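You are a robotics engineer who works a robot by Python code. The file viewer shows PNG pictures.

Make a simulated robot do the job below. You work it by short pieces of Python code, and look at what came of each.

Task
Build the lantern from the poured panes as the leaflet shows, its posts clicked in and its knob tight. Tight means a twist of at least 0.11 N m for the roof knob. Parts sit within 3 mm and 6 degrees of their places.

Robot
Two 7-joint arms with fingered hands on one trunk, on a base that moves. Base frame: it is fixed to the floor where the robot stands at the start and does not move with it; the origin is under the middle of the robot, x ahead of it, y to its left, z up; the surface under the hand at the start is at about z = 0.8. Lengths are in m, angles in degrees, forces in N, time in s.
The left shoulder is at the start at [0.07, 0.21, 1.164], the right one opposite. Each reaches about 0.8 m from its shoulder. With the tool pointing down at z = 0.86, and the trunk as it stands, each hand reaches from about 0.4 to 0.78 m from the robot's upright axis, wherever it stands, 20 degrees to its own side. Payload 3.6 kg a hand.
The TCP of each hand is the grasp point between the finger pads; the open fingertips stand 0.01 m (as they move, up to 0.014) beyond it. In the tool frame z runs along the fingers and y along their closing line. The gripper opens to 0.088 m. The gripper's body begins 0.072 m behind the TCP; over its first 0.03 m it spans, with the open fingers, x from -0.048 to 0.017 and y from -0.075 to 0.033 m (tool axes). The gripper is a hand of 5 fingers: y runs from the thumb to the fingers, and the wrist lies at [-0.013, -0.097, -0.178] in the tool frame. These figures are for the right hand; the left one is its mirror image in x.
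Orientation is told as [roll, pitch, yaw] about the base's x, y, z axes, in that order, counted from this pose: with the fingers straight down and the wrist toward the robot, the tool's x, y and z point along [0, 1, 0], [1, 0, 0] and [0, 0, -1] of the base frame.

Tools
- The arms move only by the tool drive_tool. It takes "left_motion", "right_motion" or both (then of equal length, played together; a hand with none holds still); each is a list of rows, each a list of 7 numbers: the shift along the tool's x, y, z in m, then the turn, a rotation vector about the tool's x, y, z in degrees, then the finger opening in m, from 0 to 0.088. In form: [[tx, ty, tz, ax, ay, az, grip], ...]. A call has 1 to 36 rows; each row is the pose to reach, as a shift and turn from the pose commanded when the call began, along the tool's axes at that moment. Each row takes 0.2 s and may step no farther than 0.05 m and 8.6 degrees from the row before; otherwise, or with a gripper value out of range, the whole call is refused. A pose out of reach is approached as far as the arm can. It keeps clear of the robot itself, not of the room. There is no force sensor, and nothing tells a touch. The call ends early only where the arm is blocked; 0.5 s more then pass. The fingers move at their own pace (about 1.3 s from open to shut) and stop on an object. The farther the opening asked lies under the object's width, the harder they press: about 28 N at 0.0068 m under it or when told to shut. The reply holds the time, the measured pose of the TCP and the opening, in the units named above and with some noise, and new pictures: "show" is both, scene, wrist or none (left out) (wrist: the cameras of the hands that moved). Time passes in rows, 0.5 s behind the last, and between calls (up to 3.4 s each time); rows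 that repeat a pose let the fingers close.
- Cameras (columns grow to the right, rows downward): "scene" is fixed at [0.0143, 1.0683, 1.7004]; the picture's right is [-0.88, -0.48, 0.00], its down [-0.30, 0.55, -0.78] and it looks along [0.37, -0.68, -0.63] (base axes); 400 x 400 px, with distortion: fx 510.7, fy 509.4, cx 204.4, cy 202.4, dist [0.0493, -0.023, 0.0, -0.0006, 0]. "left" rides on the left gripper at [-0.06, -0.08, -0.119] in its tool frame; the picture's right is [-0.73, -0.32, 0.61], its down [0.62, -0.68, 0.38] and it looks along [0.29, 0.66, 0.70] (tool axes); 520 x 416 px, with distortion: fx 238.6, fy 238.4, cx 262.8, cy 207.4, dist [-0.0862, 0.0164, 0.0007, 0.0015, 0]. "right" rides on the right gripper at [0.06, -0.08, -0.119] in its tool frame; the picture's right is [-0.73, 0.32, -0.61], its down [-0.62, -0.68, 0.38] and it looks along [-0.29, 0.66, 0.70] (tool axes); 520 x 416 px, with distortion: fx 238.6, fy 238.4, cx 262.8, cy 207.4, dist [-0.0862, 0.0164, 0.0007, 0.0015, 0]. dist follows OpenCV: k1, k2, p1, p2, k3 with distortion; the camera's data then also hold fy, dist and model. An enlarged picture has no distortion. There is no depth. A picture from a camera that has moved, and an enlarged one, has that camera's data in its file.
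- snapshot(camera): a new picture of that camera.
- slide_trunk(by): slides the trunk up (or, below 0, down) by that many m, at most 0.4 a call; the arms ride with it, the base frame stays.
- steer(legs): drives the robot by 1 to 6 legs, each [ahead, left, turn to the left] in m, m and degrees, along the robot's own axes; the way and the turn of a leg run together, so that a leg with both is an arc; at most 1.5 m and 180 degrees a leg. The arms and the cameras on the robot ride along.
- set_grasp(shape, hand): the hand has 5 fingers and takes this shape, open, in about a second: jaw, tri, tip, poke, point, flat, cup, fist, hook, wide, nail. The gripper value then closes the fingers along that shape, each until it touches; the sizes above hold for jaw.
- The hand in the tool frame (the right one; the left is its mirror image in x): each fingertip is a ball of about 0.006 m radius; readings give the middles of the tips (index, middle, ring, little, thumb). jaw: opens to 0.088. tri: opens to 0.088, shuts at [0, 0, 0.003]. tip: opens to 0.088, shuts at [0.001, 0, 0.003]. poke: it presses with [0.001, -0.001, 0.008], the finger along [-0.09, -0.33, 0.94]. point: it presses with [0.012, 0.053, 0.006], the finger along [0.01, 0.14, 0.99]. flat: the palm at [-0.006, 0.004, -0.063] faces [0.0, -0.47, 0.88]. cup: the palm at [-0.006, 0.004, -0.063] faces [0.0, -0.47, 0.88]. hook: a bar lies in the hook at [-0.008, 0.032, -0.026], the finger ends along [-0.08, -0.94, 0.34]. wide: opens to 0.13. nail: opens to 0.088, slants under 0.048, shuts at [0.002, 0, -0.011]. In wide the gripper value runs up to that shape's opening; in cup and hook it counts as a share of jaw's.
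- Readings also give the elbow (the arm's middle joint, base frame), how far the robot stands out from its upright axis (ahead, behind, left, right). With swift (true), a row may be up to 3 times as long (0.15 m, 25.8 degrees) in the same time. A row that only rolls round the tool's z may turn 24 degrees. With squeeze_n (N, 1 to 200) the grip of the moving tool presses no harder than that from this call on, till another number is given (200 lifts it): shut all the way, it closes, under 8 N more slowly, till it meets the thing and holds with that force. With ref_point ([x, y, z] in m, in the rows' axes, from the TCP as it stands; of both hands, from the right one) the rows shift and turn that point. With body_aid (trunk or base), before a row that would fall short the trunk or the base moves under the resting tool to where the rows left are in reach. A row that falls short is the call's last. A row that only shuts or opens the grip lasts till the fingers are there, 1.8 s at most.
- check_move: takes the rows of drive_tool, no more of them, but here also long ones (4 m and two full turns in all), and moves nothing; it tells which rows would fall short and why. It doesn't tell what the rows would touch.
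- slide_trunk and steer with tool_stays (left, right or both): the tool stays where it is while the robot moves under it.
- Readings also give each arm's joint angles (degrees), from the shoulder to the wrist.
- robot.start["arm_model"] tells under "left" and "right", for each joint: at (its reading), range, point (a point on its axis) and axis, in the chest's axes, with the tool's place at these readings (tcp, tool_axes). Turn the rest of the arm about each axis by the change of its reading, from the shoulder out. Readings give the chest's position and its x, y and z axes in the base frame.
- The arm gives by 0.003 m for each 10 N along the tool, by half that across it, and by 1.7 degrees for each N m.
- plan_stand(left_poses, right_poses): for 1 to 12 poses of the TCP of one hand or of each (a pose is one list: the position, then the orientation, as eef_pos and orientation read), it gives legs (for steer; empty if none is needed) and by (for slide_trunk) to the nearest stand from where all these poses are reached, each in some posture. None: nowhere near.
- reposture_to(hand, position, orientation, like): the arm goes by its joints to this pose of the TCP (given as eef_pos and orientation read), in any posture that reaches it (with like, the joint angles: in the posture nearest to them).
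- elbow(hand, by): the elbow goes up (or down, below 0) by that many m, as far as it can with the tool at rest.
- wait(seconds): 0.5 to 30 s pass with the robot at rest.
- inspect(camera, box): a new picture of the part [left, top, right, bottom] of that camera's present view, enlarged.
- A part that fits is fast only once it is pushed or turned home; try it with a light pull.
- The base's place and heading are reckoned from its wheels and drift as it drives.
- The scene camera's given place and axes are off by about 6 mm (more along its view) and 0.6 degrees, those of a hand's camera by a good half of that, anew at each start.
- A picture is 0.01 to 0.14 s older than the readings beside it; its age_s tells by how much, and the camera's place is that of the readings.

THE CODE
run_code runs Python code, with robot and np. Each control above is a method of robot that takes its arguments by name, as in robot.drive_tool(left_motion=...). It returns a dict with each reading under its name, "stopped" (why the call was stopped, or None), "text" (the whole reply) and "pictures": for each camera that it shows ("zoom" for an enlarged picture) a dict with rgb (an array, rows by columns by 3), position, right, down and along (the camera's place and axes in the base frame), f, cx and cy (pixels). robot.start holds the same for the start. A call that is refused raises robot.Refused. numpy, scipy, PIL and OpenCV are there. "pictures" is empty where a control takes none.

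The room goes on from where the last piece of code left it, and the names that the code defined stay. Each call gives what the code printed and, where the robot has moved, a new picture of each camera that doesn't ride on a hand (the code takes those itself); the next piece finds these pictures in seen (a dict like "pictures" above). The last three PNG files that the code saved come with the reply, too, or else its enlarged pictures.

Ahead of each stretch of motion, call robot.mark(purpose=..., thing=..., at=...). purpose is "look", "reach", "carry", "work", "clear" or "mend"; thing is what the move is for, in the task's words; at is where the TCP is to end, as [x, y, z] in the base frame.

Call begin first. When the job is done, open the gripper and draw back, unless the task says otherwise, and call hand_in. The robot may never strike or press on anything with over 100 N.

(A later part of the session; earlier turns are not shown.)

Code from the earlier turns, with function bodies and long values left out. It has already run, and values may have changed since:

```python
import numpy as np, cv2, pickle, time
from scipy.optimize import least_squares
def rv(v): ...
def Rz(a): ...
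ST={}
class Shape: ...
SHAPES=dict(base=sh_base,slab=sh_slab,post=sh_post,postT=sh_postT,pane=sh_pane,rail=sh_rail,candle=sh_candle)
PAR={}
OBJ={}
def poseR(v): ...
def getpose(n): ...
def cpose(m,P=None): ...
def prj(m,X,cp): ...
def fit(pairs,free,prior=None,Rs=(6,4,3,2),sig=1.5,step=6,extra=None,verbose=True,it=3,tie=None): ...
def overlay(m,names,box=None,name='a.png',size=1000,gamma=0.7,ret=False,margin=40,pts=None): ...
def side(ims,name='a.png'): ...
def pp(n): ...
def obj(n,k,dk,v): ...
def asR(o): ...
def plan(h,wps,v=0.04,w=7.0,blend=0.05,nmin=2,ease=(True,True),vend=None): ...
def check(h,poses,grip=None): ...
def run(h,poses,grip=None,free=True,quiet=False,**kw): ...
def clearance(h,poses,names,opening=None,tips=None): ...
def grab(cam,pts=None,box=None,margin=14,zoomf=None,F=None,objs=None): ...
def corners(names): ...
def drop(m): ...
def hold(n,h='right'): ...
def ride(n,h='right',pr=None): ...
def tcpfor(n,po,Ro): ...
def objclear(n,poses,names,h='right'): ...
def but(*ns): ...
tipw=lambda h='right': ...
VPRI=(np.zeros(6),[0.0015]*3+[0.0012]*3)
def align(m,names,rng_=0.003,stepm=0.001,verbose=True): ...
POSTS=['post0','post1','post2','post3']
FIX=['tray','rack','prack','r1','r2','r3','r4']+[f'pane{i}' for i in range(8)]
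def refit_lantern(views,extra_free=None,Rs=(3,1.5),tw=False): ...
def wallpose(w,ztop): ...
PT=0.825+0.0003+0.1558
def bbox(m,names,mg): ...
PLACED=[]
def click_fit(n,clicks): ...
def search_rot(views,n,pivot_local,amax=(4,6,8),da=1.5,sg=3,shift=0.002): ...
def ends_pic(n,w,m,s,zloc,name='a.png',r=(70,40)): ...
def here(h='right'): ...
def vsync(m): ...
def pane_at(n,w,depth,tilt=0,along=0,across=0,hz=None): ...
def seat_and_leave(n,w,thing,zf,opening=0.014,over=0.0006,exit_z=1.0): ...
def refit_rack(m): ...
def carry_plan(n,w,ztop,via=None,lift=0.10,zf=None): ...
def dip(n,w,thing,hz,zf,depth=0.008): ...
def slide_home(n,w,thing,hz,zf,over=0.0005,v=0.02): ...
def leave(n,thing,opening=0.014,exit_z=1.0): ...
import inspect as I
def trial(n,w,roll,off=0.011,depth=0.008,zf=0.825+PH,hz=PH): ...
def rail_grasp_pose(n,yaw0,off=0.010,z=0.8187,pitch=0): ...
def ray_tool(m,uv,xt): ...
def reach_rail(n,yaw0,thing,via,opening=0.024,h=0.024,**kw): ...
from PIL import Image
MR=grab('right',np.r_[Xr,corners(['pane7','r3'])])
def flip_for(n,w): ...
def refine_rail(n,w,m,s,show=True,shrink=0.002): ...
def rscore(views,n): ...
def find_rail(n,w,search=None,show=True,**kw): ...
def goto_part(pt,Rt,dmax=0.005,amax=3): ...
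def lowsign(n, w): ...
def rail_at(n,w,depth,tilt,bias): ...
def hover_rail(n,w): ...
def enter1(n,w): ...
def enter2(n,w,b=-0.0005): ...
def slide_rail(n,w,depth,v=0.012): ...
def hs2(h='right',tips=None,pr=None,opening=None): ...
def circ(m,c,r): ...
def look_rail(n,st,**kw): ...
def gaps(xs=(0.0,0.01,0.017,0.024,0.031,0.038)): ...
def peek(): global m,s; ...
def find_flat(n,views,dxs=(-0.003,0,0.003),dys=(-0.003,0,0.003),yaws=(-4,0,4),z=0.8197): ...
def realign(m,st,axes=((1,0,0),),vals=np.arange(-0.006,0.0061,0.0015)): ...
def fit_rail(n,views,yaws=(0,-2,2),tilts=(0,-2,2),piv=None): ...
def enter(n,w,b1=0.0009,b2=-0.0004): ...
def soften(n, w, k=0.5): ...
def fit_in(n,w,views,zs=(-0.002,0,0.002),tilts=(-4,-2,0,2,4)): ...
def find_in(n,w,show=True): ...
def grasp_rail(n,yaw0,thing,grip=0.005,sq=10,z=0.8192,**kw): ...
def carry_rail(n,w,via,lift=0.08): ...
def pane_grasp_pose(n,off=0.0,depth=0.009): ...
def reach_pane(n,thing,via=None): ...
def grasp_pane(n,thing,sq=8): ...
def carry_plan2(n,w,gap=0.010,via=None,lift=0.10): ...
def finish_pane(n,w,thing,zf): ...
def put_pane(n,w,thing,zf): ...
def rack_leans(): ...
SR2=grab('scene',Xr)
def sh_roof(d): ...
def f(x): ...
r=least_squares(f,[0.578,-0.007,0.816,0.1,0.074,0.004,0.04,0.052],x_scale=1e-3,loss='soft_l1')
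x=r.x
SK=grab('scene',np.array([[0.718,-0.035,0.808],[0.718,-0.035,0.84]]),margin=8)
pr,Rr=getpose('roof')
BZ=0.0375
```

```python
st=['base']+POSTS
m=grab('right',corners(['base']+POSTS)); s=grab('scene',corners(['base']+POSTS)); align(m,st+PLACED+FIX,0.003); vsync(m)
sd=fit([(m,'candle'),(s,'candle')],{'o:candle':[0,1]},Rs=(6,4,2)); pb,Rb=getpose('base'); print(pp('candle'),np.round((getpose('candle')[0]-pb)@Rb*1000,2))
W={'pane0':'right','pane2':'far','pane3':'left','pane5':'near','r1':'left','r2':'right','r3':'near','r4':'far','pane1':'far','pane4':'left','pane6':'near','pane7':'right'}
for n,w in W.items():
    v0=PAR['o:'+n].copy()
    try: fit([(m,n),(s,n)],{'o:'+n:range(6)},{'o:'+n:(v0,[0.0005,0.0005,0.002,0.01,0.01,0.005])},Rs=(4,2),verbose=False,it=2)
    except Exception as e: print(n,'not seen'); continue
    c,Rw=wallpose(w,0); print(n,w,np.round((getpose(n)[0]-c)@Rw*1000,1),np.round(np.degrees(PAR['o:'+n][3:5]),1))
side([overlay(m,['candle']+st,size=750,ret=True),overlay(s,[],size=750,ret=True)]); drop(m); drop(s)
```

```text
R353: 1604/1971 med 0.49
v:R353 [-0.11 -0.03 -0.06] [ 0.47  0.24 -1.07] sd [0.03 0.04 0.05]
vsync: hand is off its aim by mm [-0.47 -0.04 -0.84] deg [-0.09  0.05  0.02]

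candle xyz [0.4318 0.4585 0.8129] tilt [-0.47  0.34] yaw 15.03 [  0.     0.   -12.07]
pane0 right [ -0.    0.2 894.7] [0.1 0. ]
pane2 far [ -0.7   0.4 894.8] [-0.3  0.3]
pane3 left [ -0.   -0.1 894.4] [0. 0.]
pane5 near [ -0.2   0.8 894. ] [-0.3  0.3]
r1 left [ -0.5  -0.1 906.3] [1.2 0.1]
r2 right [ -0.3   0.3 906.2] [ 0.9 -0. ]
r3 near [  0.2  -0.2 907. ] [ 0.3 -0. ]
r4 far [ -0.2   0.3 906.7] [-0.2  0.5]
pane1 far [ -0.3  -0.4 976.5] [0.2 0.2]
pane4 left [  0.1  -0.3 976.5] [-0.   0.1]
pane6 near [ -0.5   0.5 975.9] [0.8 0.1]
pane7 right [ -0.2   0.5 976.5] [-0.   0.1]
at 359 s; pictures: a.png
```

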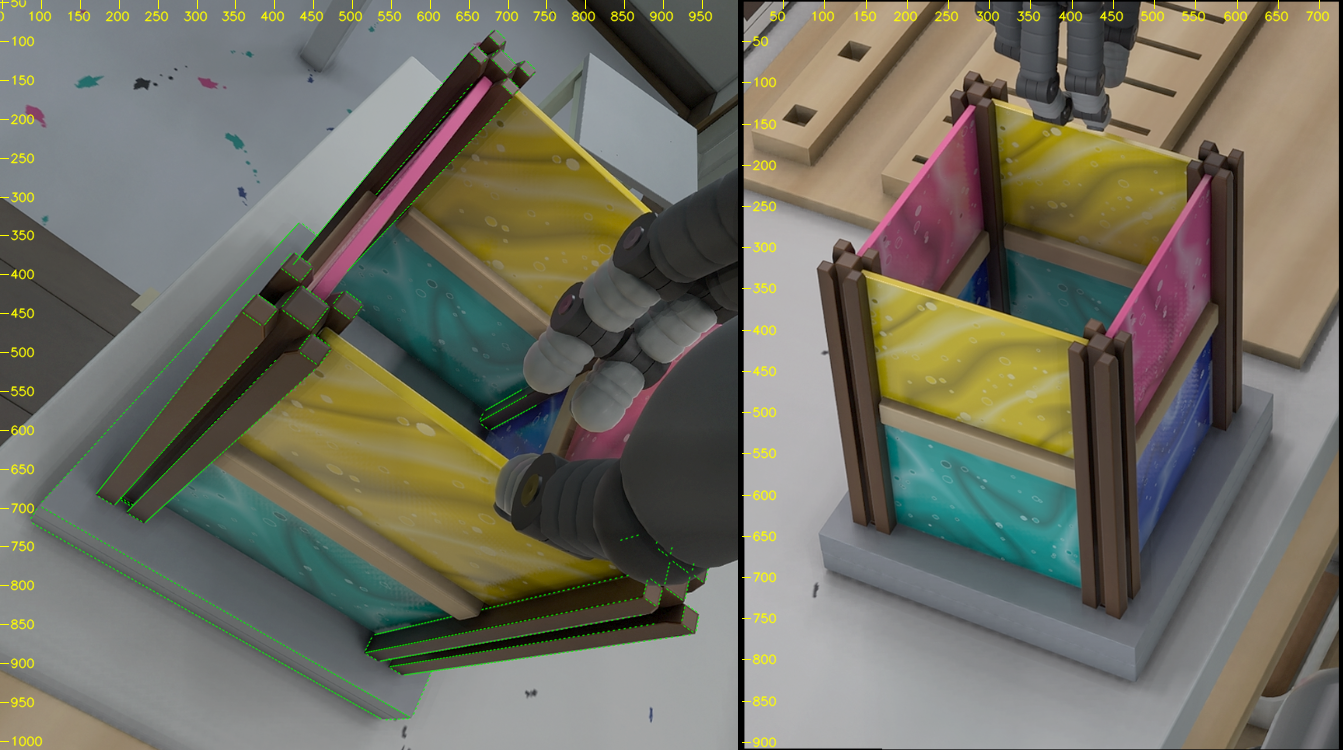

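```python
Rg=asR(60); g=pr+[0,0,BZ]-Rg@np.array([0.001,0.0004,0])
ps=plan('right',[(np.array([0.475,0.30,1.008]),None,0.05),(g+[0,0,0.085],Rg,0.04),(g+[0,0,0.032],Rg)])
robot.mark(purpose='reach',thing='roof',at=[float(x) for x in g])
run('right',ps,0.052,free=False); print(ST['right_fingertips'])
m=grab('right',np.r_[corners(['roof','rack'])]); align(m,FIX,0.003); vsync(m)
s=grab('scene',corners(['roof']))
overlay(m,FIX,size=900,pts=prj(m,tipw(),cpose(m))); MR2=m; drop(s)
```

```text
16 rows t=362.9 stopped=None pos [ 0.57   -0.0093  0.884 ] ori [0.4, 0.1, 60.2] w 0.0517 err mm [ 0.1 -0.9 -1.6] deg [0.11 0.4  0.2 ]
   q [100.9, 85.9, -120.7, 91.6, 121.9, -43.8, -54.5] chest 1.166
[[0.0065, 0.032, 0.0036], [-0.0067, 0.0322, 0.0031], [-0.0215, -0.0051, -0.047], [-0.0304, -0.0075, -0.0518], [0.0001, -0.0334, 0.003]]
R355: 1459/1563 med 0.26
v:R355 [ 0.03 -0.03  0.06] [-1.45 -0.73  0.28] sd [0.03 0.03 0.04]
vsync: hand is off its aim by mm [-0.46 -0.43 -2.  ] deg [0.09 0.26 0.32]
at 363 s; pictures: scene, a.png
```

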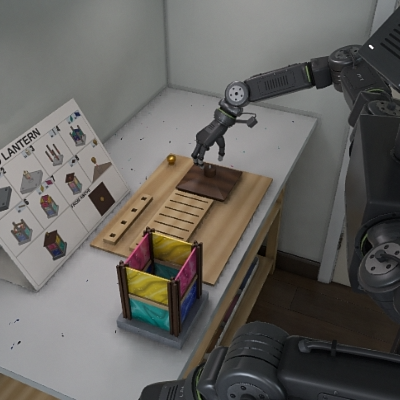

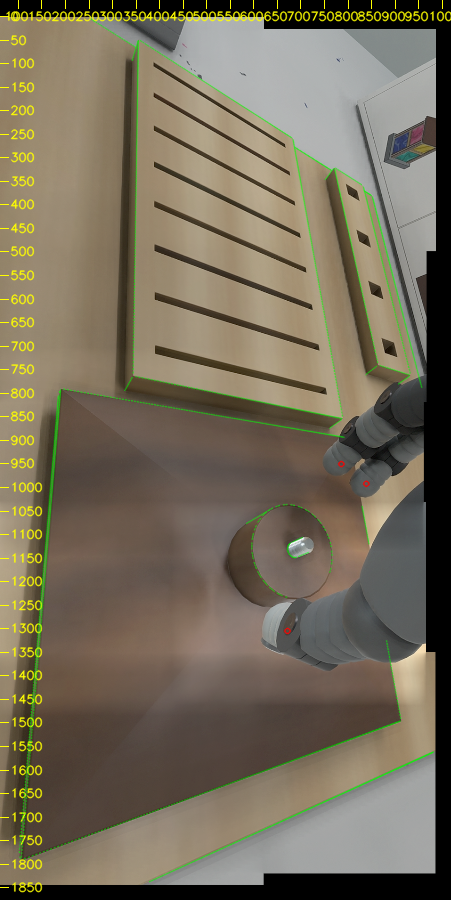

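```python
SK=grab('scene',np.array([[0.718,-0.035,0.808],[0.718,-0.035,0.84]]),margin=8); SK['objs']=['tray']
overlay(SK,[],size=600,name='b.png',box=(lambda u:(u[0]-70,u[1]-70,u[0]+70,u[1]+70))(prj(SK,np.array([0.718,-0.035,0.822]),cpose(SK))))
ps=plan('right',[(g+[0,0,0.02],Rg,0.004),(g,Rg)],v=0.014)
run('right',ps+[ps[-1]],[0.052]*len(ps)+[0.028],free=False,squeeze_n=22); print(ST['right_fingertips'])
FIX.remove('roof')
m=grab('right',np.r_[corners(['roof','rack'])]); align(m,FIX,0.003); vsync(m); s=grab('scene',corners(['roof']))
fit([(m,'roof'),(s,'roof')],{'o:roof':range(6)},Rs=(8,5,3,2)); print(pp('roof')); hold('roof')
side([overlay(m,['roof'],size=800,ret=True),overlay(s,['roof'],size=600,ret=True)]); drop(m); drop(s)
```

```text
7 rows t=366.1 stopped=None pos [ 0.5699 -0.0083  0.854 ] ori [-0.1, 0.1, 59.8] w 0.0286 err mm [0.  0.1 0.4] deg [-0.14 -0.04 -0.2 ]
   q [96.3, 83.9, -121.8, 89.9, 125.4, -38.4, -58.6] chest 1.166
[[0.0081, 0.0214, 0.0032], [-0.0075, 0.0214, 0.0034], [-0.0206, -0.0062, -0.0521], [-0.03, -0.0072, -0.0571], [0.0002, -0.02, 0.0019]]
R358: 890/900 med 0.15
v:R358 [-0.09 -0.    0.03] [ 0.13  0.29 -0.33] sd [0.06 0.03 0.04]
vsync: hand is off its aim by mm [ 0.17 -0.69  0.3 ] deg [-0.18 -0.23 -0.14]
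R358: 709/723 med 0.33  S359: 245/289 med 0.54
roof xyz [ 0.5695 -0.0075  0.8162] tilt [ 0.02 -0.04] yaw 5.66
roof in hand: mm [ 1.48  1.12 37.64] tilt/turn deg [  0.28   0.05 -54.2 ]
at 366 s; pictures: scene, b.png, a.png
```

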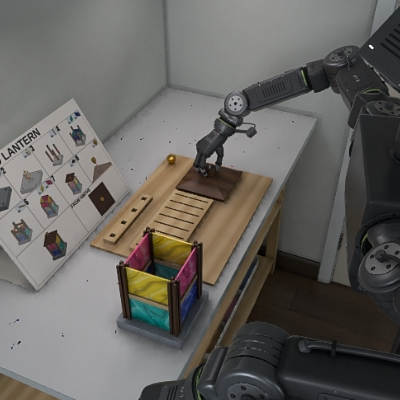

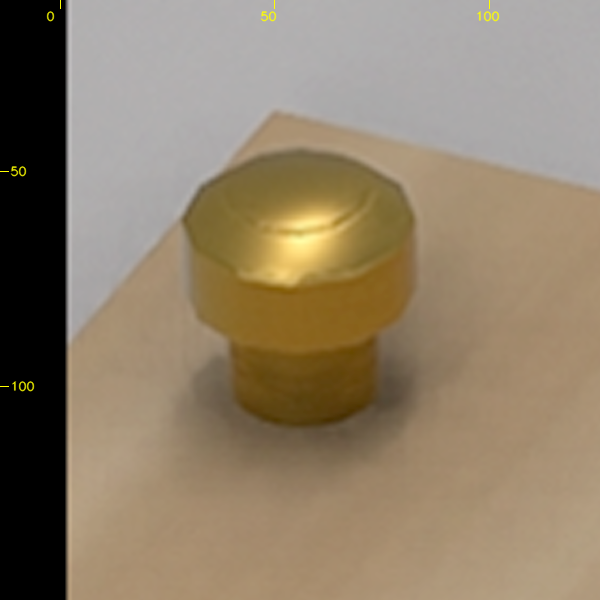

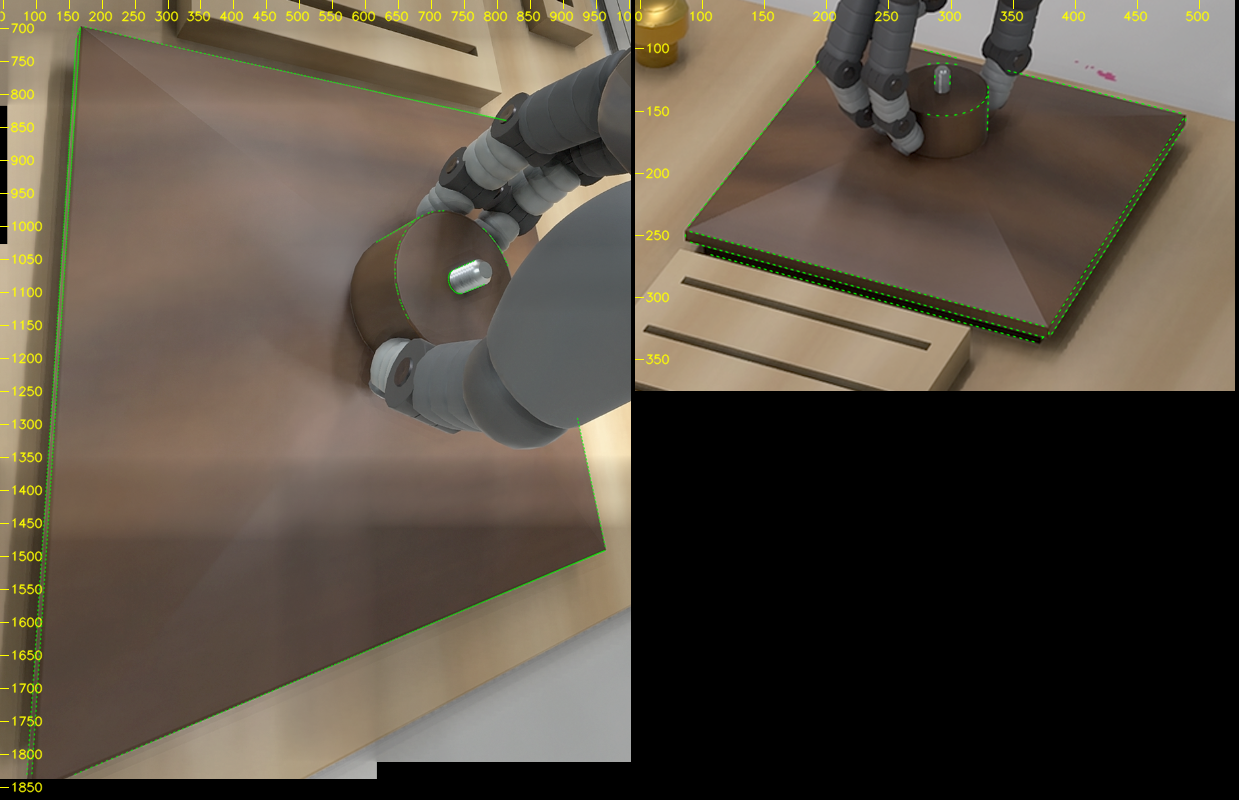

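```python
HL=PAR['d:roof'][3]
def roofpose(h):   # h: the plate's underside over the post tops
    c=np.mean([getpose(n)[0]+getpose(n)[1]@[0,0,0.156] for n in POSTS],0); return np.r_[c[:2],PT+h],Rz(np.degrees(PAR['o:base'][5]))
print(roofpose(0)[0],getpose('base')[0]); print(PAR[OBJ['post0'][1]])
pt,Rt=tcpfor('roof',*roofpose(HL+0.012)); p0,Rh=here()
ps=plan('right',[(p0+[0,0,0.07],Rh,0.04),(np.array([0.515,0.20,pt[2]+0.012]),None,0.09),(pt+[0,0,0.012],Rt,0.012),(pt,Rt)],v=0.035)
print(len(ps),check('right',ps+[(pt-[0,0,0.02],Rt)])[:60].split('\n')[0],objclear('roof',ps[3:],but())); print(np.round([p for p,_ in ps],3)[::2].tolist())
assert check('right',ps).startswith('every')
robot.mark(purpose='carry',thing='roof',at=[float(x) for x in pt-[0,0,HL+0.012]])
run('right',ps,free=False); ride('roof'); print(ST['right_fingertips'])
def find_roof(search=None):
    n='roof'; st=['base']+POSTS+PLACED
    m=grab('right',corners([n,'base'])); s=grab('scene',corners([n,'base'])); k='v:'+m['id']
    refit_lantern([s])
    if search: print(search_rot([m,s],n,[0,0,0.034],search,1.0,sg=3))
    fit([(s,n)],{'o:'+n:range(6)},{'o:'+n:(PAR['o:'+n].copy(),[0.003]*3+[0.02]*3)},Rs=(8,5,3),verbose=False)
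    align(m,st+FIX+[n],0.003)
    sd=fit([(m,n),(s,n)]+[(m,o) for o in st+FIX],{'o:'+n:range(6),k:range(6)},{k:VPRI},Rs=(4,2.5,1.5),step=6,it=2,verbose=False)
    fit([(m,n),(s,n)],{'o:'+n:range(6)},Rs=(1.5,),it=1)
    vsync(m); print(pp(n),'sd',np.round(np.array(sd['o:'+n][:3])*1000,2)); hold(n)
    c,Rw=roofpose(0); p,R=getpose(n); b=0.066
    for sx,sy in((-1,-1),(-1,1),(1,-1),(1,1)): print('  lip corner',sx,sy,np.round(((p+R@[sx*b,sy*b,-HL]-c)@Rw-[sx*b,sy*b,0])*1000,2))
    side([overlay(m,[n]+st+FIX,size=750,ret=True),overlay(s,[n]+POSTS,size=750,ret=True,box=bbox(s,[n],50))]); drop(m); drop(s); return m,s
m,s=find_roof((3,3,3))
```

```text
[0.4318 0.4585 0.9811] [0.4318 0.4585 0.825 ]
[0.009  0.0022 0.004  0.0036 0.1558 0.006  0.0092]
21 every row is in reach post1 15.8mm@row17, post3 15.9mm@row17, post0 16.0mm@row17, post2 16.0mm@row17, pane4 20.7mm@row17
[[0.57, -0.009, 0.86], [0.57, -0.007, 0.903], [0.558, 0.036, 0.951], [0.543, 0.093, 0.986], [0.528, 0.151, 1.02], [0.51, 0.213, 1.042], [0.49, 0.278, 1.051], [0.469, 0.343, 1.051], [0.448, 0.407, 1.051], [0.435, 0.449, 1.051], [0.432, 0.457, 1.039]]
21 rows t=370.8 stopped=None pos [0.4322 0.4564 1.043 ] ori [-0.2, 0.0, 59.9] w 0.0274 err mm [-0.2 -0.6  4. ] deg [ 0.1   0.02 -0.22]
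   q [112.7, 24.4, -104.8, 111.2, 78.1, -52.6, 53.4] chest 1.165
[[0.0076, 0.0199, 0.0039], [-0.0073, 0.02, 0.0026], [-0.0212, -0.0073, -0.0472], [-0.0305, -0.0068, -0.0519], [0.0002, -0.02, 0.0019]]
S361: 1040/1128 med 0.34
base xyz [0.4319 0.4585 0.825 ] tilt [0. 0.] yaw 5.97 [ 0.2643 -3.8386  0.2297  0.407 ]
(array([0.   , 0.001, 0.002]), np.float64(-3.0), np.float64(2.0), np.float64(-1.0))
R360: 757/1391 med 0.42
v:R360 [0.21 0.07 0.02] [ 0.87 -0.84  0.77] sd [0.03 0.05 0.12]
R360: 152/720 med 0.96  S361: 183/450 med 0.66
vsync: hand is off its aim by mm [ 0.69 -0.1   2.69] deg [ 0.08 -0.04 -0.3 ]
roof xyz [0.4305 0.4575 1.0028] tilt [-4.07  2.1 ] yaw 4.42 sd [0.12 0.13 0.16]
roof in hand: mm [ 2.72 -0.77 38.9 ] tilt/turn deg [ -2.18   4.24 -55.36]
  lip corner -1 -1 [-3.47  0.62 20.71]
  lip corner -1 1 [-0.1   0.28 11.75]
  lip corner 1 -1 [-3.64 -3.12 15.16]
  lip corner 1 1 [-0.27 -3.47  6.2 ]
at 371 s; pictures: scene, a.png
```

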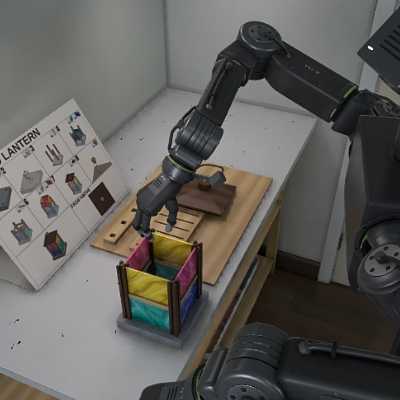

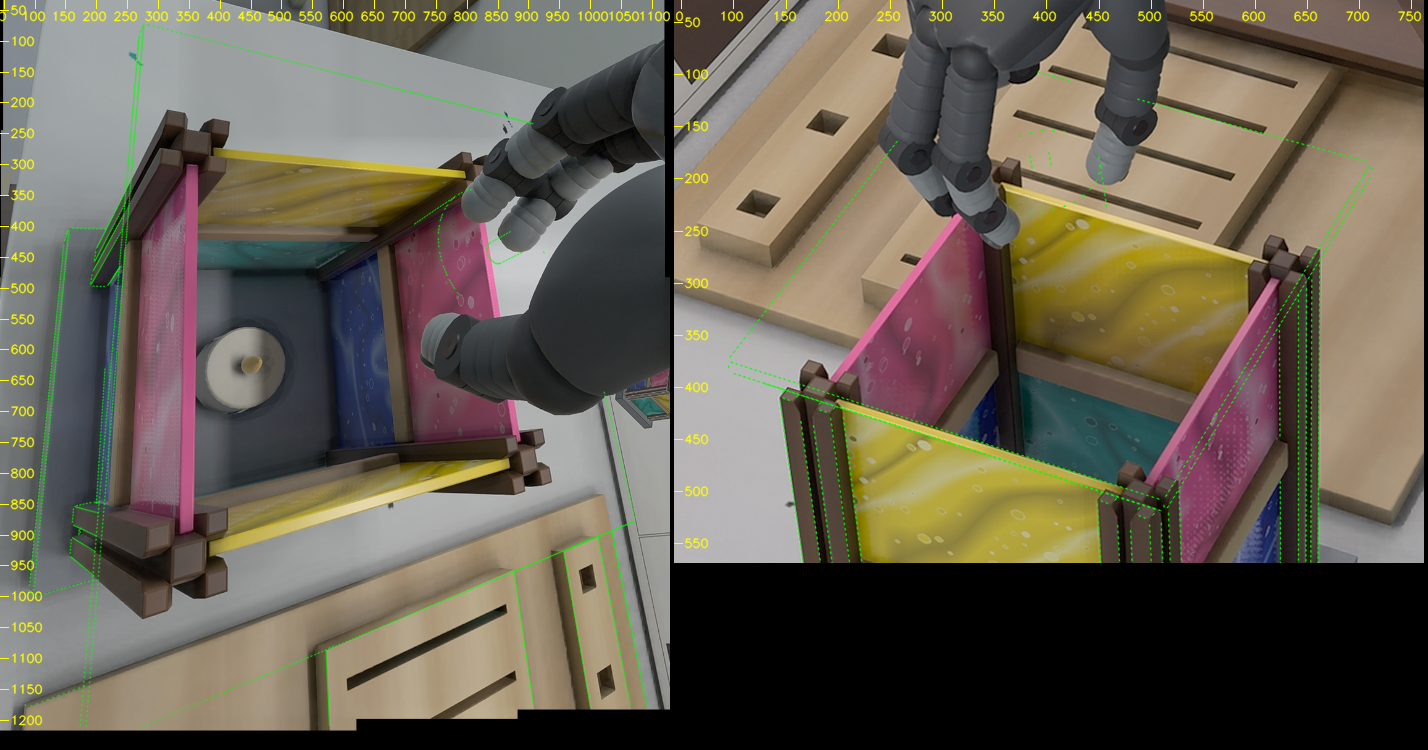

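```python
Xr2=np.array([[0.56+a,0.05+b,z] for a in(-0.12,0.12) for b in(-0.13,0.13) for z in(0.808,0.87)])
s=grab('scene',np.r_[Xr2,[[0.73,-0.04,0.84]]]); s['objs']=['tray','rack','roof']
overlay(s,['tray','rack','prack'],size=1200); SR3=s
pic=robot.snapshot(camera='right')['pictures']['right']; Image.fromarray(pic['rgb']).resize((1040,832)).save('w.png')
```

```text
at 371 s; pictures: a.png, w.png
```

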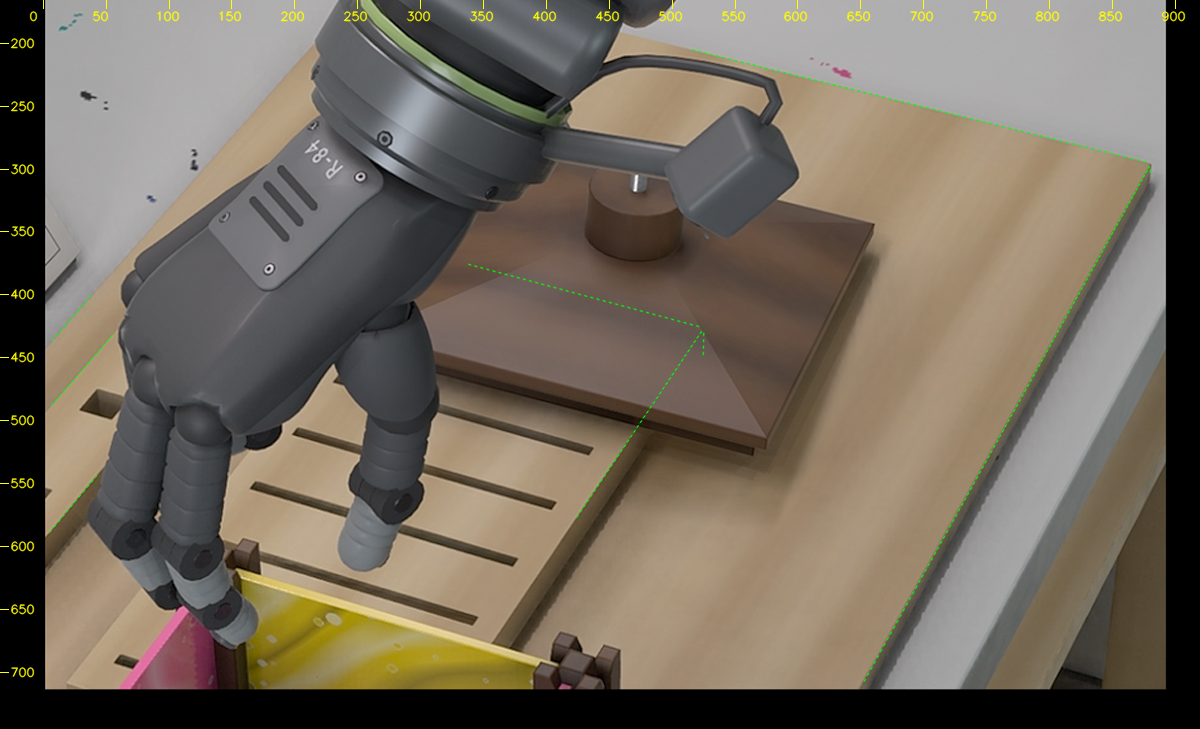

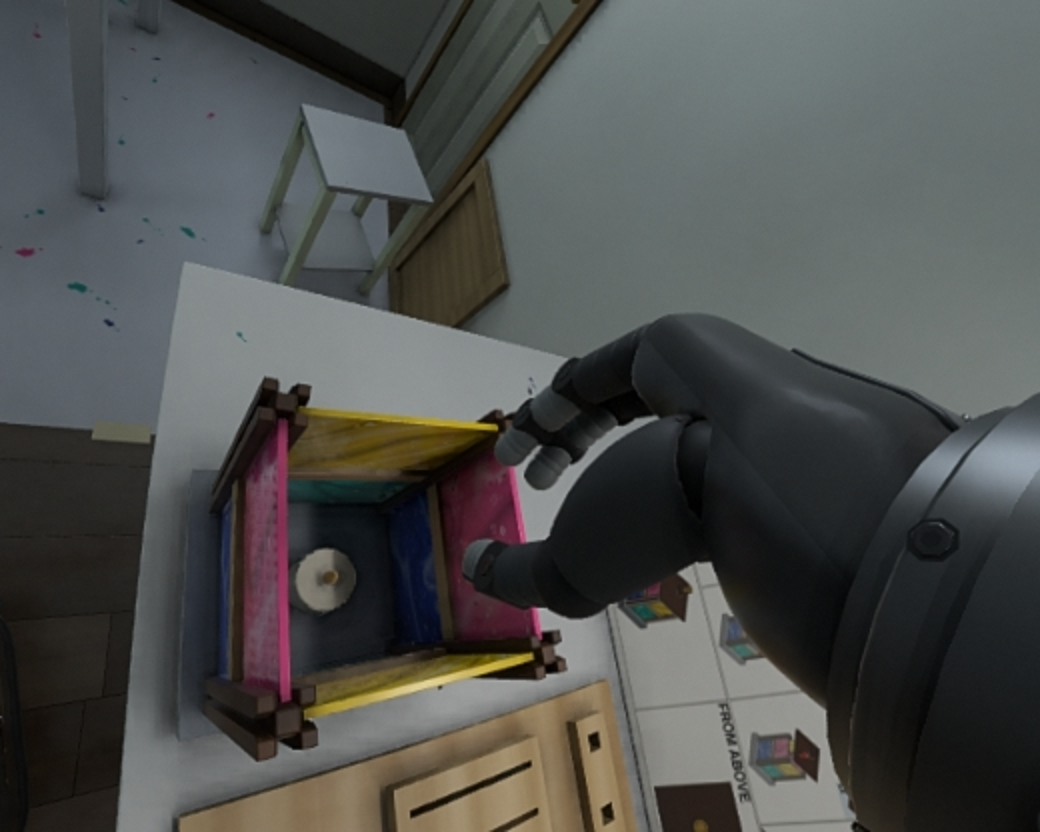

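```python
a,t=PAR['d:roof'][:2]; z1=PAR['d:roof'][6]; b=PAR['d:roof'][2]
PAR['o:roof']=np.array([0.553,0.075,0.826,np.radians(5.5),0,np.radians(5)])
def f(v):
    R=poseR(v); o=[prj(SR3,R@np.array(X)+v[:3],cpose(SR3))-np.array(u) for u,X in [((576,513),(-a,a,t)),((575,522),(-a,a,0)),((661.5,344),(-a,-a,t)),((565,527),(-b,b,-HL)),((473,316),(0,0,z1))]]
    zs=[(R@np.array([sx*b,-b,-HL])+v[:3])[2]-0.8078 for sx in(-1,1)]
    return np.r_[np.concatenate(o),np.array(zs)*3000]
r=least_squares(f,PAR['o:roof'],x_scale=[1e-3]*3+[1e-2]*3); PAR['o:roof']=r.x; print(pp('roof'),np.round(r.fun,1))
def ontray(P):
    v=P['o:roof']; R=poseR(v); return np.array([((R@np.array([sx*b,-b,-HL])+v[:3])[2]-0.8078)/0.0003 for sx in(-1,1)])
fit([(SR3,'roof')],{'o:roof':range(6)},Rs=(5,3,2),extra=ontray); print(pp('roof'))
overlay(SR3,['roof'],size=800); FIX.append('roof')
```

```text
roof xyz [0.5457 0.0711 0.8223] tilt [5.17 0.53] yaw 10.65 [-0.2 -1.4  0.1 -0.8  2.7 -0.7  0.2 -0.4 -2.6  3.5 -1.5  1.6]
S362: 107/208 med 0.87
roof xyz [0.546  0.0709 0.8219] tilt [4.82 0.84] yaw 10.74
at 371 s; pictures: a.png
```

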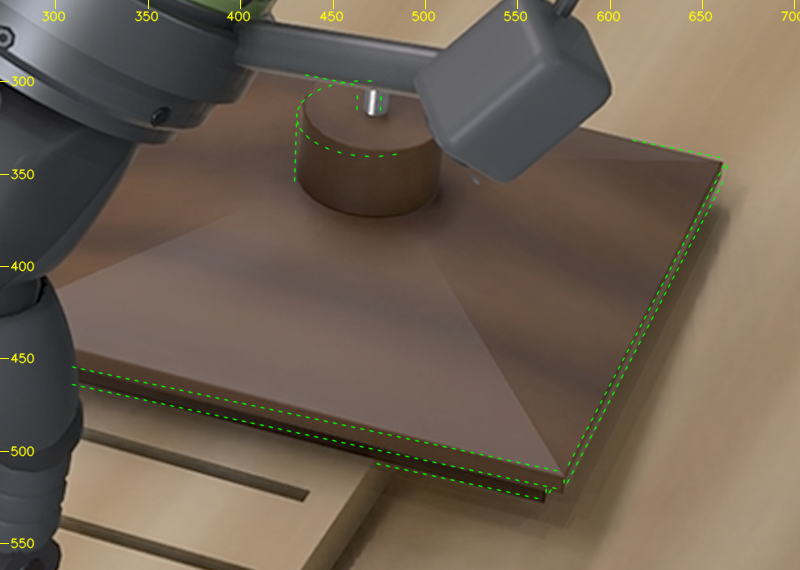

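```python
def roof_grasp(yaw=62,bz=0.0335):
    p,R=getpose('roof'); v=PAR['o:roof']; Rg=rv([v[3],v[4],0])@asR(yaw); return p+R@[0,0,bz]-Rg@np.array([0.001,0.0004,0]),Rg
g,Rg=roof_grasp(65); up=-Rg[:,2]
ps=plan('right',[(np.array([0.48,0.30,1.03]),None,0.06),(g+up*0.09,Rg,0.04),(g+up*0.037,Rg)])
print(check('right',ps+[(g,Rg)])[:25],clearance('right',ps,but(),0.055))
robot.mark(purpose='mend',thing='roof',at=[float(x) for x in g])
run('right',ps,0.055,free=False); print(ST['right_fingertips'])
st=[o for o in FIX if o!='roof']+['base']+POSTS
m=grab('right',np.r_[corners(['roof','rack'])]); align(m,st,0.003); vsync(m); s=grab('scene',corners(['roof']))
print(search_rot([m,s],'roof',[0,0,0.0],(2,2,2),1.0,sg=3,shift=0.003))
fit([(m,'roof'),(s,'roof')],{'o:roof':range(6)},Rs=(8,5,3,2)); print(pp('roof'))
side([overlay(m,['roof']+st,size=800,ret=True,pts=prj(m,tipw(),cpose(m))),overlay(s,['roof'],size=700,ret=True)]); drop(m); drop(s)
```

```text
every row is in reach
rig roof 20.6mm@row15/s29, post2 46.5mm@row3/s42, pane7 48.4mm@row3/s29, pane1 53.6mm@row3/s29, post3 60.9mm@row1/s16
16 rows t=374.4 stopped=None pos [0.547  0.0647 0.8893] ori [3.1, -3.9, 65.0] w 0.0550 err mm [-0.8  0.5 -2.8] deg [0.02 0.32 0.12]
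   q [92.3, 83.9, -111.7, 100.5, 120.7, -40.0, -49.2] chest 1.165
[[0.0066, 0.0343, 0.0041], [-0.0069, 0.0331, 0.0029], [-0.0212, -0.0073, -0.0472], [-0.0305, -0.0068, -0.0519], [0.0007, -0.0342, 0.0022]]
R363: 455/491 med 0.18
v:R363 [ 0.06  0.05 -0.03] [-0.97 -0.37 -0.83] sd [0.15 0.37 0.24]
vsync: hand is off its aim by mm [-0.2   0.77 -2.87] deg [-0.01  0.18  0.01]
(array([0.    , 0.0015, 0.003 ]), np.float64(0.0), np.float64(-2.0), np.float64(0.0))
R363: 647/678 med 0.09  S364: 306/325 med 0.31
roof xyz [0.5461 0.0725 0.8261] tilt [ 5.41 -2.52] yaw 11.10
at 374 s; pictures: scene, a.png
```

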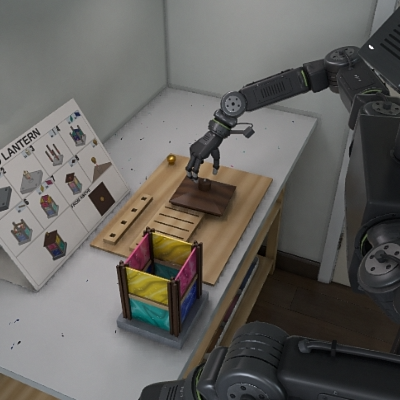

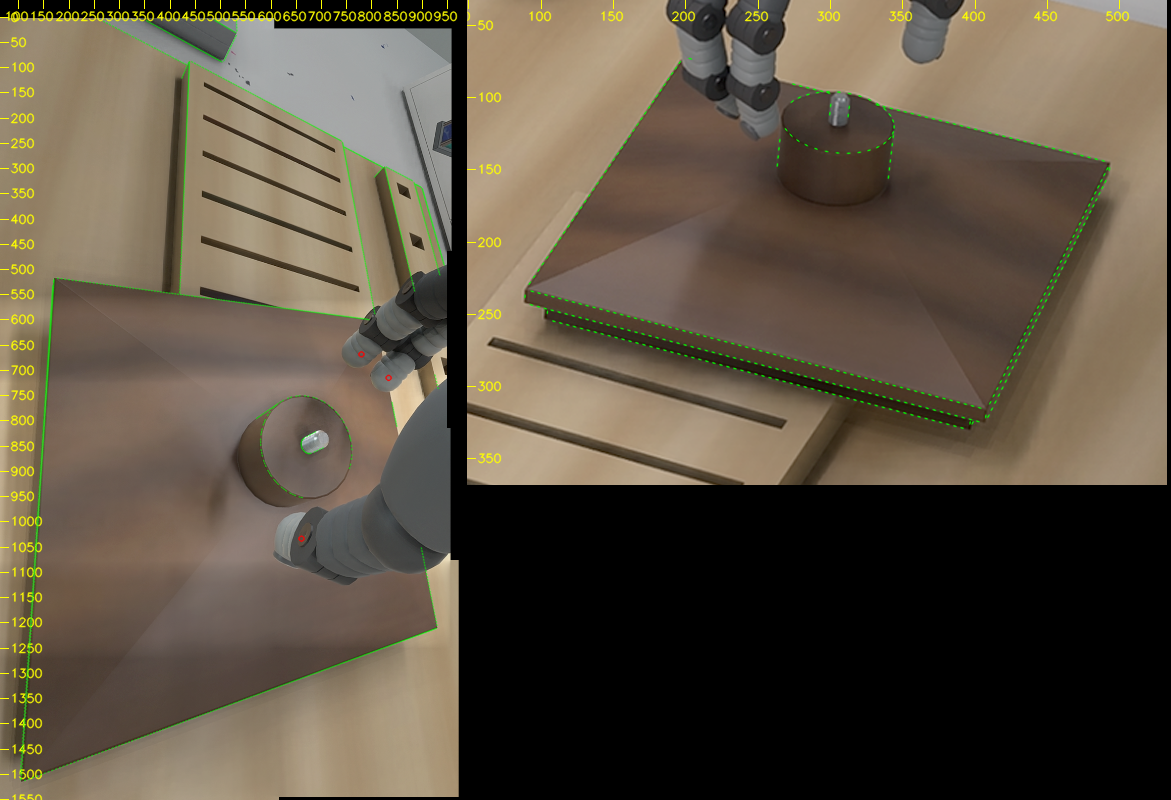

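```python
g,Rg=roof_grasp(65); up=-Rg[:,2]
ps=plan('right',[(g+up*0.02,Rg,0.004),(g,Rg)],v=0.012)
robot.mark(purpose='reach',thing='roof',at=[float(x) for x in g])
run('right',ps+[ps[-1]],[0.055]*len(ps)+[0.020],free=False,squeeze_n=35); print(ST['right_fingertips'])
FIX.remove('roof')
def roof_now(st,search=None):
    m=grab('right',np.r_[corners(['roof','rack'])]); align(m,st,0.003); vsync(m); s=grab('scene',np.r_[corners(['roof']),tipw()])
    if search: ride('roof'); print(search_rot([m,s],'roof',[0,0,0.03],search,1.0,sg=3,shift=0.003))
    fit([(m,'roof'),(s,'roof')],{'o:roof':range(6)},Rs=(8,5,3,2)); print(pp('roof')); hold('roof')
    p,R=getpose('roof'); ph,Rh=here(); T=np.array([ph+Rh@np.array(t) for t in np.array(ST['right_fingertips'])[[0,1,4]]]); L=(T-p)@R
    print('tips: radius',np.round(np.hypot(L[:,0],L[:,1])*1000,1),'height',np.round(L[:,2]*1000,1))
    side([overlay(m,['roof'],size=650,ret=True,box=(lambda u:(u[0]-250,u[1]-250,u[0]+250,u[1]+250))(prj(m,ph,cpose(m)))),overlay(s,['roof'],size=750,ret=True)]); drop(m); drop(s)
roof_now(st)
```

```text
8 rows t=378.2 stopped=None pos [0.5448 0.0678 0.8604] ori [0.1, -6.2, 65.1] w 0.0279 err mm [-0.5 -0.7  1. ] deg [ 0.25 -0.01  0.11]
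   q [87.5, 83.6, -112.9, 101.2, 122.7, -31.4, -55.2] chest 1.166
[[0.0081, 0.0197, 0.0027], [-0.0077, 0.0208, 0.0035], [-0.0207, -0.0043, -0.0542], [-0.031, -0.005, -0.0586], [-0.0002, -0.0199, 0.0022]]
R365: 454/515 med 0.16
v:R365 [ 0.05 -0.04 -0.02] [ 0.08 -0.08 -0.34] sd [0.15 0.39 0.24]
vsync: hand is off its aim by mm [-0.27 -0.61  0.39] deg [ 0.2  -0.08  0.12]
R365: 706/725 med 0.22  S366: 287/298 med 0.43
roof xyz [0.5464 0.0725 0.8259] tilt [ 5.46 -2.54] yaw 10.98
roof in hand: mm [ 0.7   1.08 34.12] tilt/turn deg [ -0.09   0.15 -54.13]
tips: radius [19.9 21.4 21.1] height [31.5 30.7 31.9]
at 378 s; pictures: scene, a.png
```

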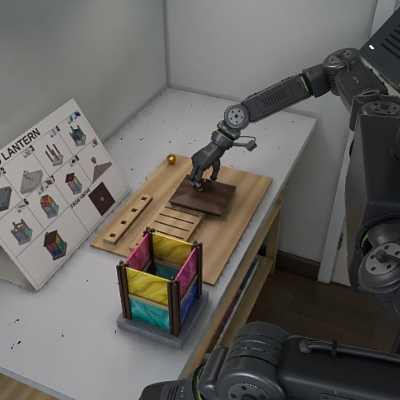

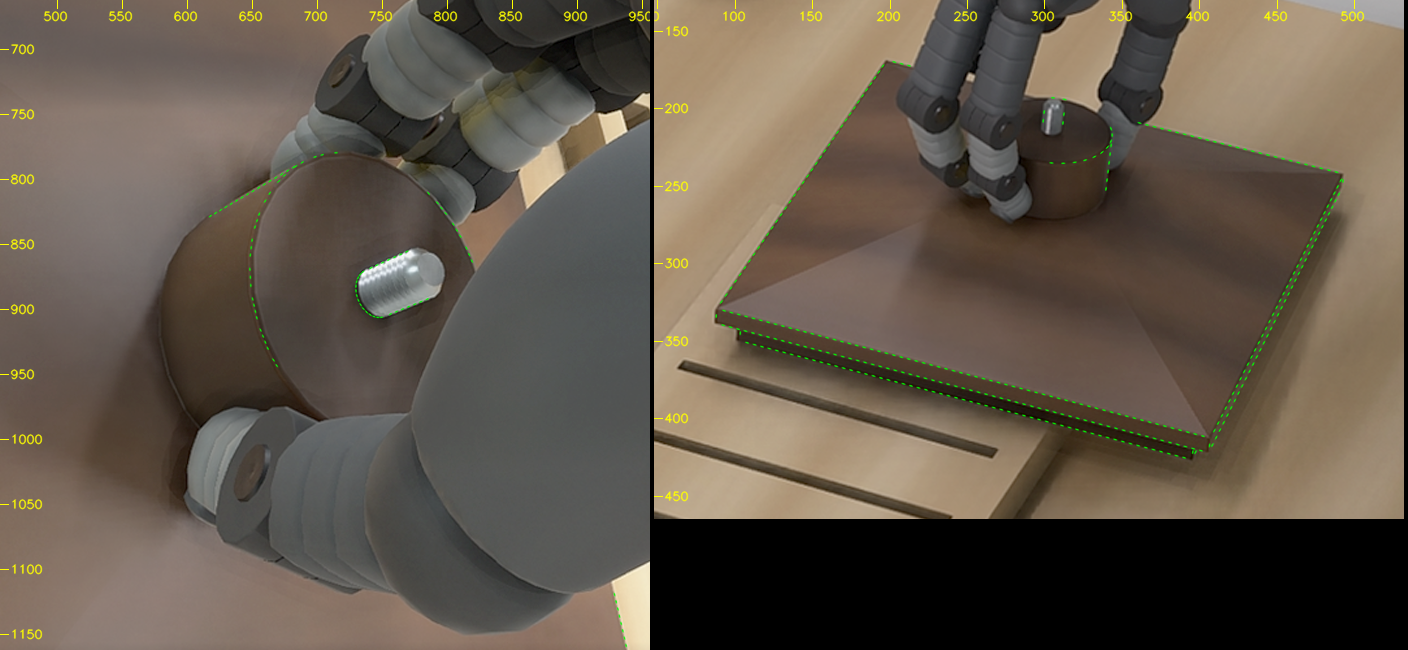

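```python
p,R=getpose('roof'); pt,Rt=tcpfor('roof',np.r_[p[0],p[1],0.846],Rz(8))
p0,Rh=here(); ps=plan('right',[(p0+[0,0,0.008],None,0.004),(pt,Rt)],v=0.008,w=2.0)
print(len(ps),objclear('roof',ps[1:],but()))
robot.mark(purpose='carry',thing='roof',at=[0.432,0.457,1.015])
run('right',ps,free=False); ride('roof'); print(ST['right_fingertips'])
roof_now(st,(2,2,2))
```

```text
8 rack 3.4mm@row0, tray 5.2mm@row0, prack 62.0mm@row0, base 246.0mm@row0, post2 257.1mm@row6
8 rows t=380.4 stopped=None pos [0.5465 0.0708 0.8797] ori [0.1, -0.2, 62.0] w 0.0249 err mm [ 0.  -0.4 -0.4] deg [ 0.07  0.06 -0.13]
   q [92.4, 83.2, -112.4, 104.7, 106.3, -37.3, -34.7] chest 1.166
[[0.0077, 0.0198, 0.0026], [-0.0075, 0.0196, 0.0035], [-0.0206, -0.0027, -0.0561], [-0.031, -0.005, -0.0586], [0.0001, -0.0215, 0.0025]]
R367: 510/540 med 0.18
v:R367 [0.01 0.03 0.02] [-0.2   0.06 -0.  ] sd [0.15 0.34 0.22]
vsync: hand is off its aim by mm [-0.51  0.37 -0.48] deg [ 0.   -0.12 -0.11]
(array([ 0.    , -0.0015, -0.0015]), np.float64(1.0), np.float64(0.0), np.float64(0.0))
R367: 681/726 med 0.17  S368: 275/307 med 0.54
roof xyz [0.5454 0.0721 0.8447] tilt [0.08 0.31] yaw 7.93
roof in hand: mm [ 0.87  0.1  34.93] tilt/turn deg [  0.23   0.46 -54.09]
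tips: radius [20.8 21.  21.8] height [32.4 31.6 32.3]
at 380 s; pictures: scene, a.png
```

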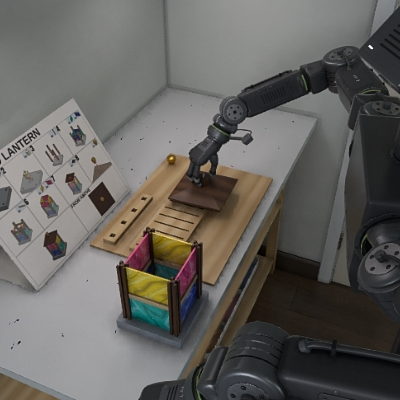

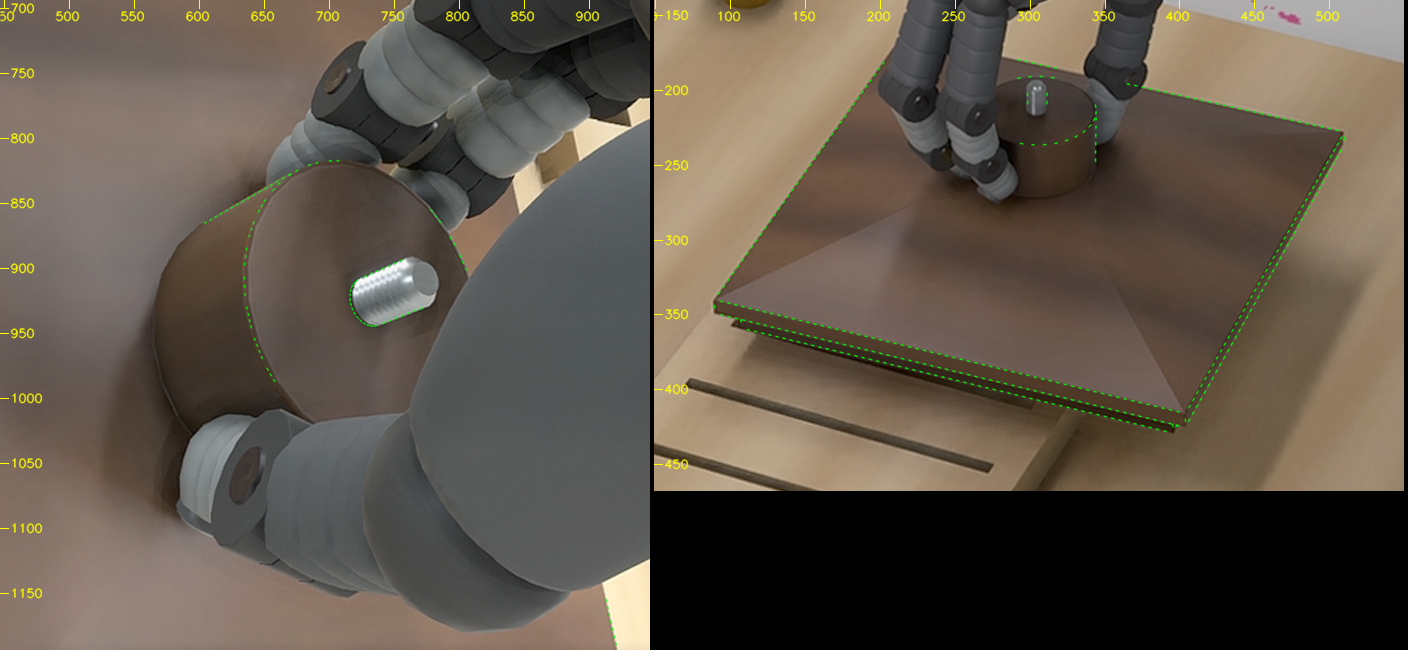

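```python
pt,Rt=tcpfor('roof',np.array([0.515,0.19,0.875]),Rz(6.5))
ps=plan('right',[(pt,Rt)],v=0.025); print(len(ps),check('right',ps)[:25],objclear('roof',ps,but()))
run('right',ps,free=False); ride('roof'); print(ST['right_fingertips'])
roof_now(st,(2,2,2))
```

```text
9 every row is in reach
rig rack 15.2mm@row0, tray 29.1mm@row0, prack 63.6mm@row0, base 135.3mm@row8, post2 136.8mm@row8
9 rows t=382.7 stopped=None pos [0.5155 0.1893 0.9103] ori [-0.2, -0.3, 61.1] w 0.0241 err mm [ 0.1 -0.2  0.4] deg [0.1  0.17 0.51]
   q [95.3, 72.4, -111.5, 118.0, 79.8, -37.4, 5.5] chest 1.170
[[0.0068, 0.018, 0.0038], [-0.0087, 0.0203, 0.0039], [-0.0206, -0.0027, -0.0561], [-0.031, -0.005, -0.0586], [-0.0001, -0.0212, 0.0026]]
R369: 349/383 med 0.22
v:R369 [ 0.03  0.05 -0.02] [-1.56 -0.36 -0.11] sd [0.1  0.15 0.09]
vsync: hand is off its aim by mm [0.27 0.3  0.78] deg [0.05 0.06 0.43]
(array([0., 0., 0.]), np.float64(0.0), np.float64(-1.0), np.float64(0.0))
R369: 678/720 med 0.22  S370: 319/338 med 0.48
roof xyz [0.5156 0.19   0.8756] tilt [ 0.36 -0.03] yaw 7.39
roof in hand: mm [ 0.43  0.01 35.08] tilt/turn deg [  0.45   0.21 -53.64]
tips: radius [19.2 22.1 21.2] height [31.2 31.3 32.5]
at 383 s; pictures: scene, a.png
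```

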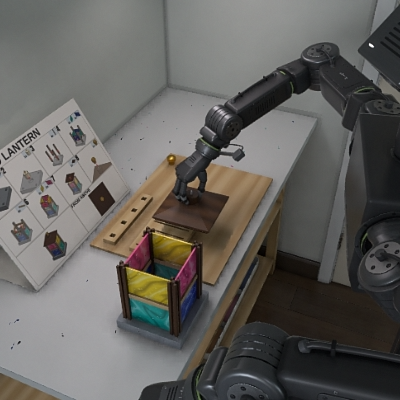

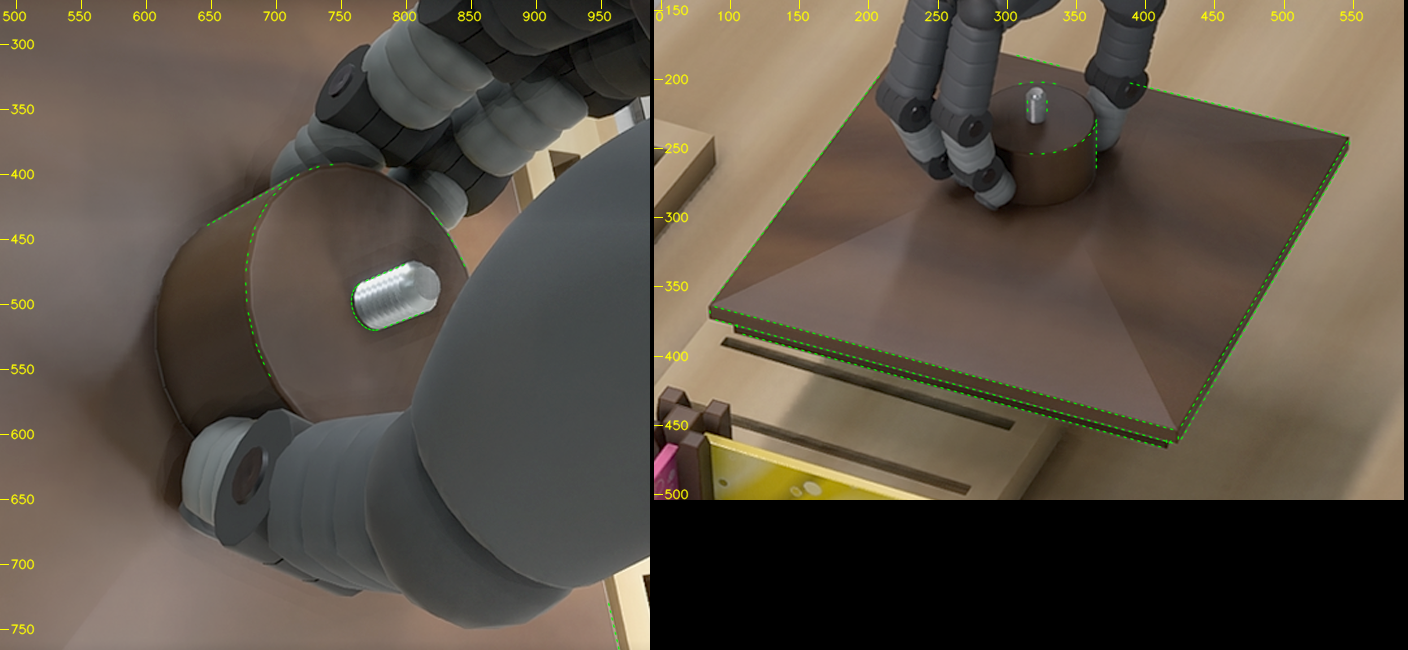

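```python
pt,Rt=tcpfor('roof',*roofpose(HL+0.010)); p0,Rh=here()
ps=plan('right',[(np.array([0.495,0.255,pt[2]+0.014]),None,0.06),(pt+[0,0,0.012],Rt,0.012),(pt,Rt)],v=0.028)
c=check('right',ps+[(pt-[0,0,0.02],Rt)]); print(len(ps),c[:60].split('\n')[0],objclear('roof',ps,but())); assert c.startswith('every')
robot.mark(purpose='carry',thing='roof',at=[float(x) for x in pt-[0,0,HL+0.010]])
run('right',ps,free=False); ride('roof'); print(ST['right_fingertips'])
m,s=find_roof((2,2,2))
```

```text
17 every row is in reach post1 14.4mm@row16, post3 14.5mm@row16, post0 14.5mm@row16, post2 14.5mm@row16, pane4 19.2mm@row16
17 rows t=387.2 stopped=None pos [0.4328 0.4567 1.0366] ori [-0.4, 0.2, 59.5] w 0.0240 err mm [ 0.8 -1.7  2.2] deg [-0.12  0.16 -0.1 ]
   q [108.8, 25.0, -101.3, 111.5, 75.3, -56.0, 53.5] chest 1.166
[[0.0077, 0.0183, 0.0024], [-0.0087, 0.0203, 0.0039], [-0.0206, -0.0027, -0.0561], [-0.031, -0.005, -0.0586], [-0.0001, -0.0212, 0.0026]]
S372: 1047/1125 med 0.35
base xyz [0.4318 0.4586 0.825 ] tilt [0. 0.] yaw 5.97 [ 0.2643 -3.8386  0.2297  0.407 ]
(array([0.001, 0.   , 0.002]), np.float64(0.0), np.float64(0.0), np.float64(0.0))
R371: 1426/1599 med 0.34
v:R371 [-0.19 -0.   -0.11] [ 0.27 -1.17 -0.28] sd [0.02 0.02 0.04]
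R371: 685/720 med 0.43  S372: 329/444 med 0.37
vsync: hand is off its aim by mm [ 0.77 -0.84  2.25] deg [-0.3   0.09 -0.09]
roof xyz [0.433  0.4574 1.0015] tilt [-0.7   0.09] yaw 5.97 sd [0.04 0.05 0.07]
roof in hand: mm [ 0.01  0.12 35.21] tilt/turn deg [  0.09   0.43 -53.54]
  lip corner -1 -1 [ 1.01 -1.39 13.11]
  lip corner -1 1 [ 1.01 -1.39 11.52]
  lip corner 1 -1 [ 1.   -1.4  12.74]
  lip corner 1 1 [ 1.01 -1.41 11.15]
at 387 s; pictures: scene, a.png
```

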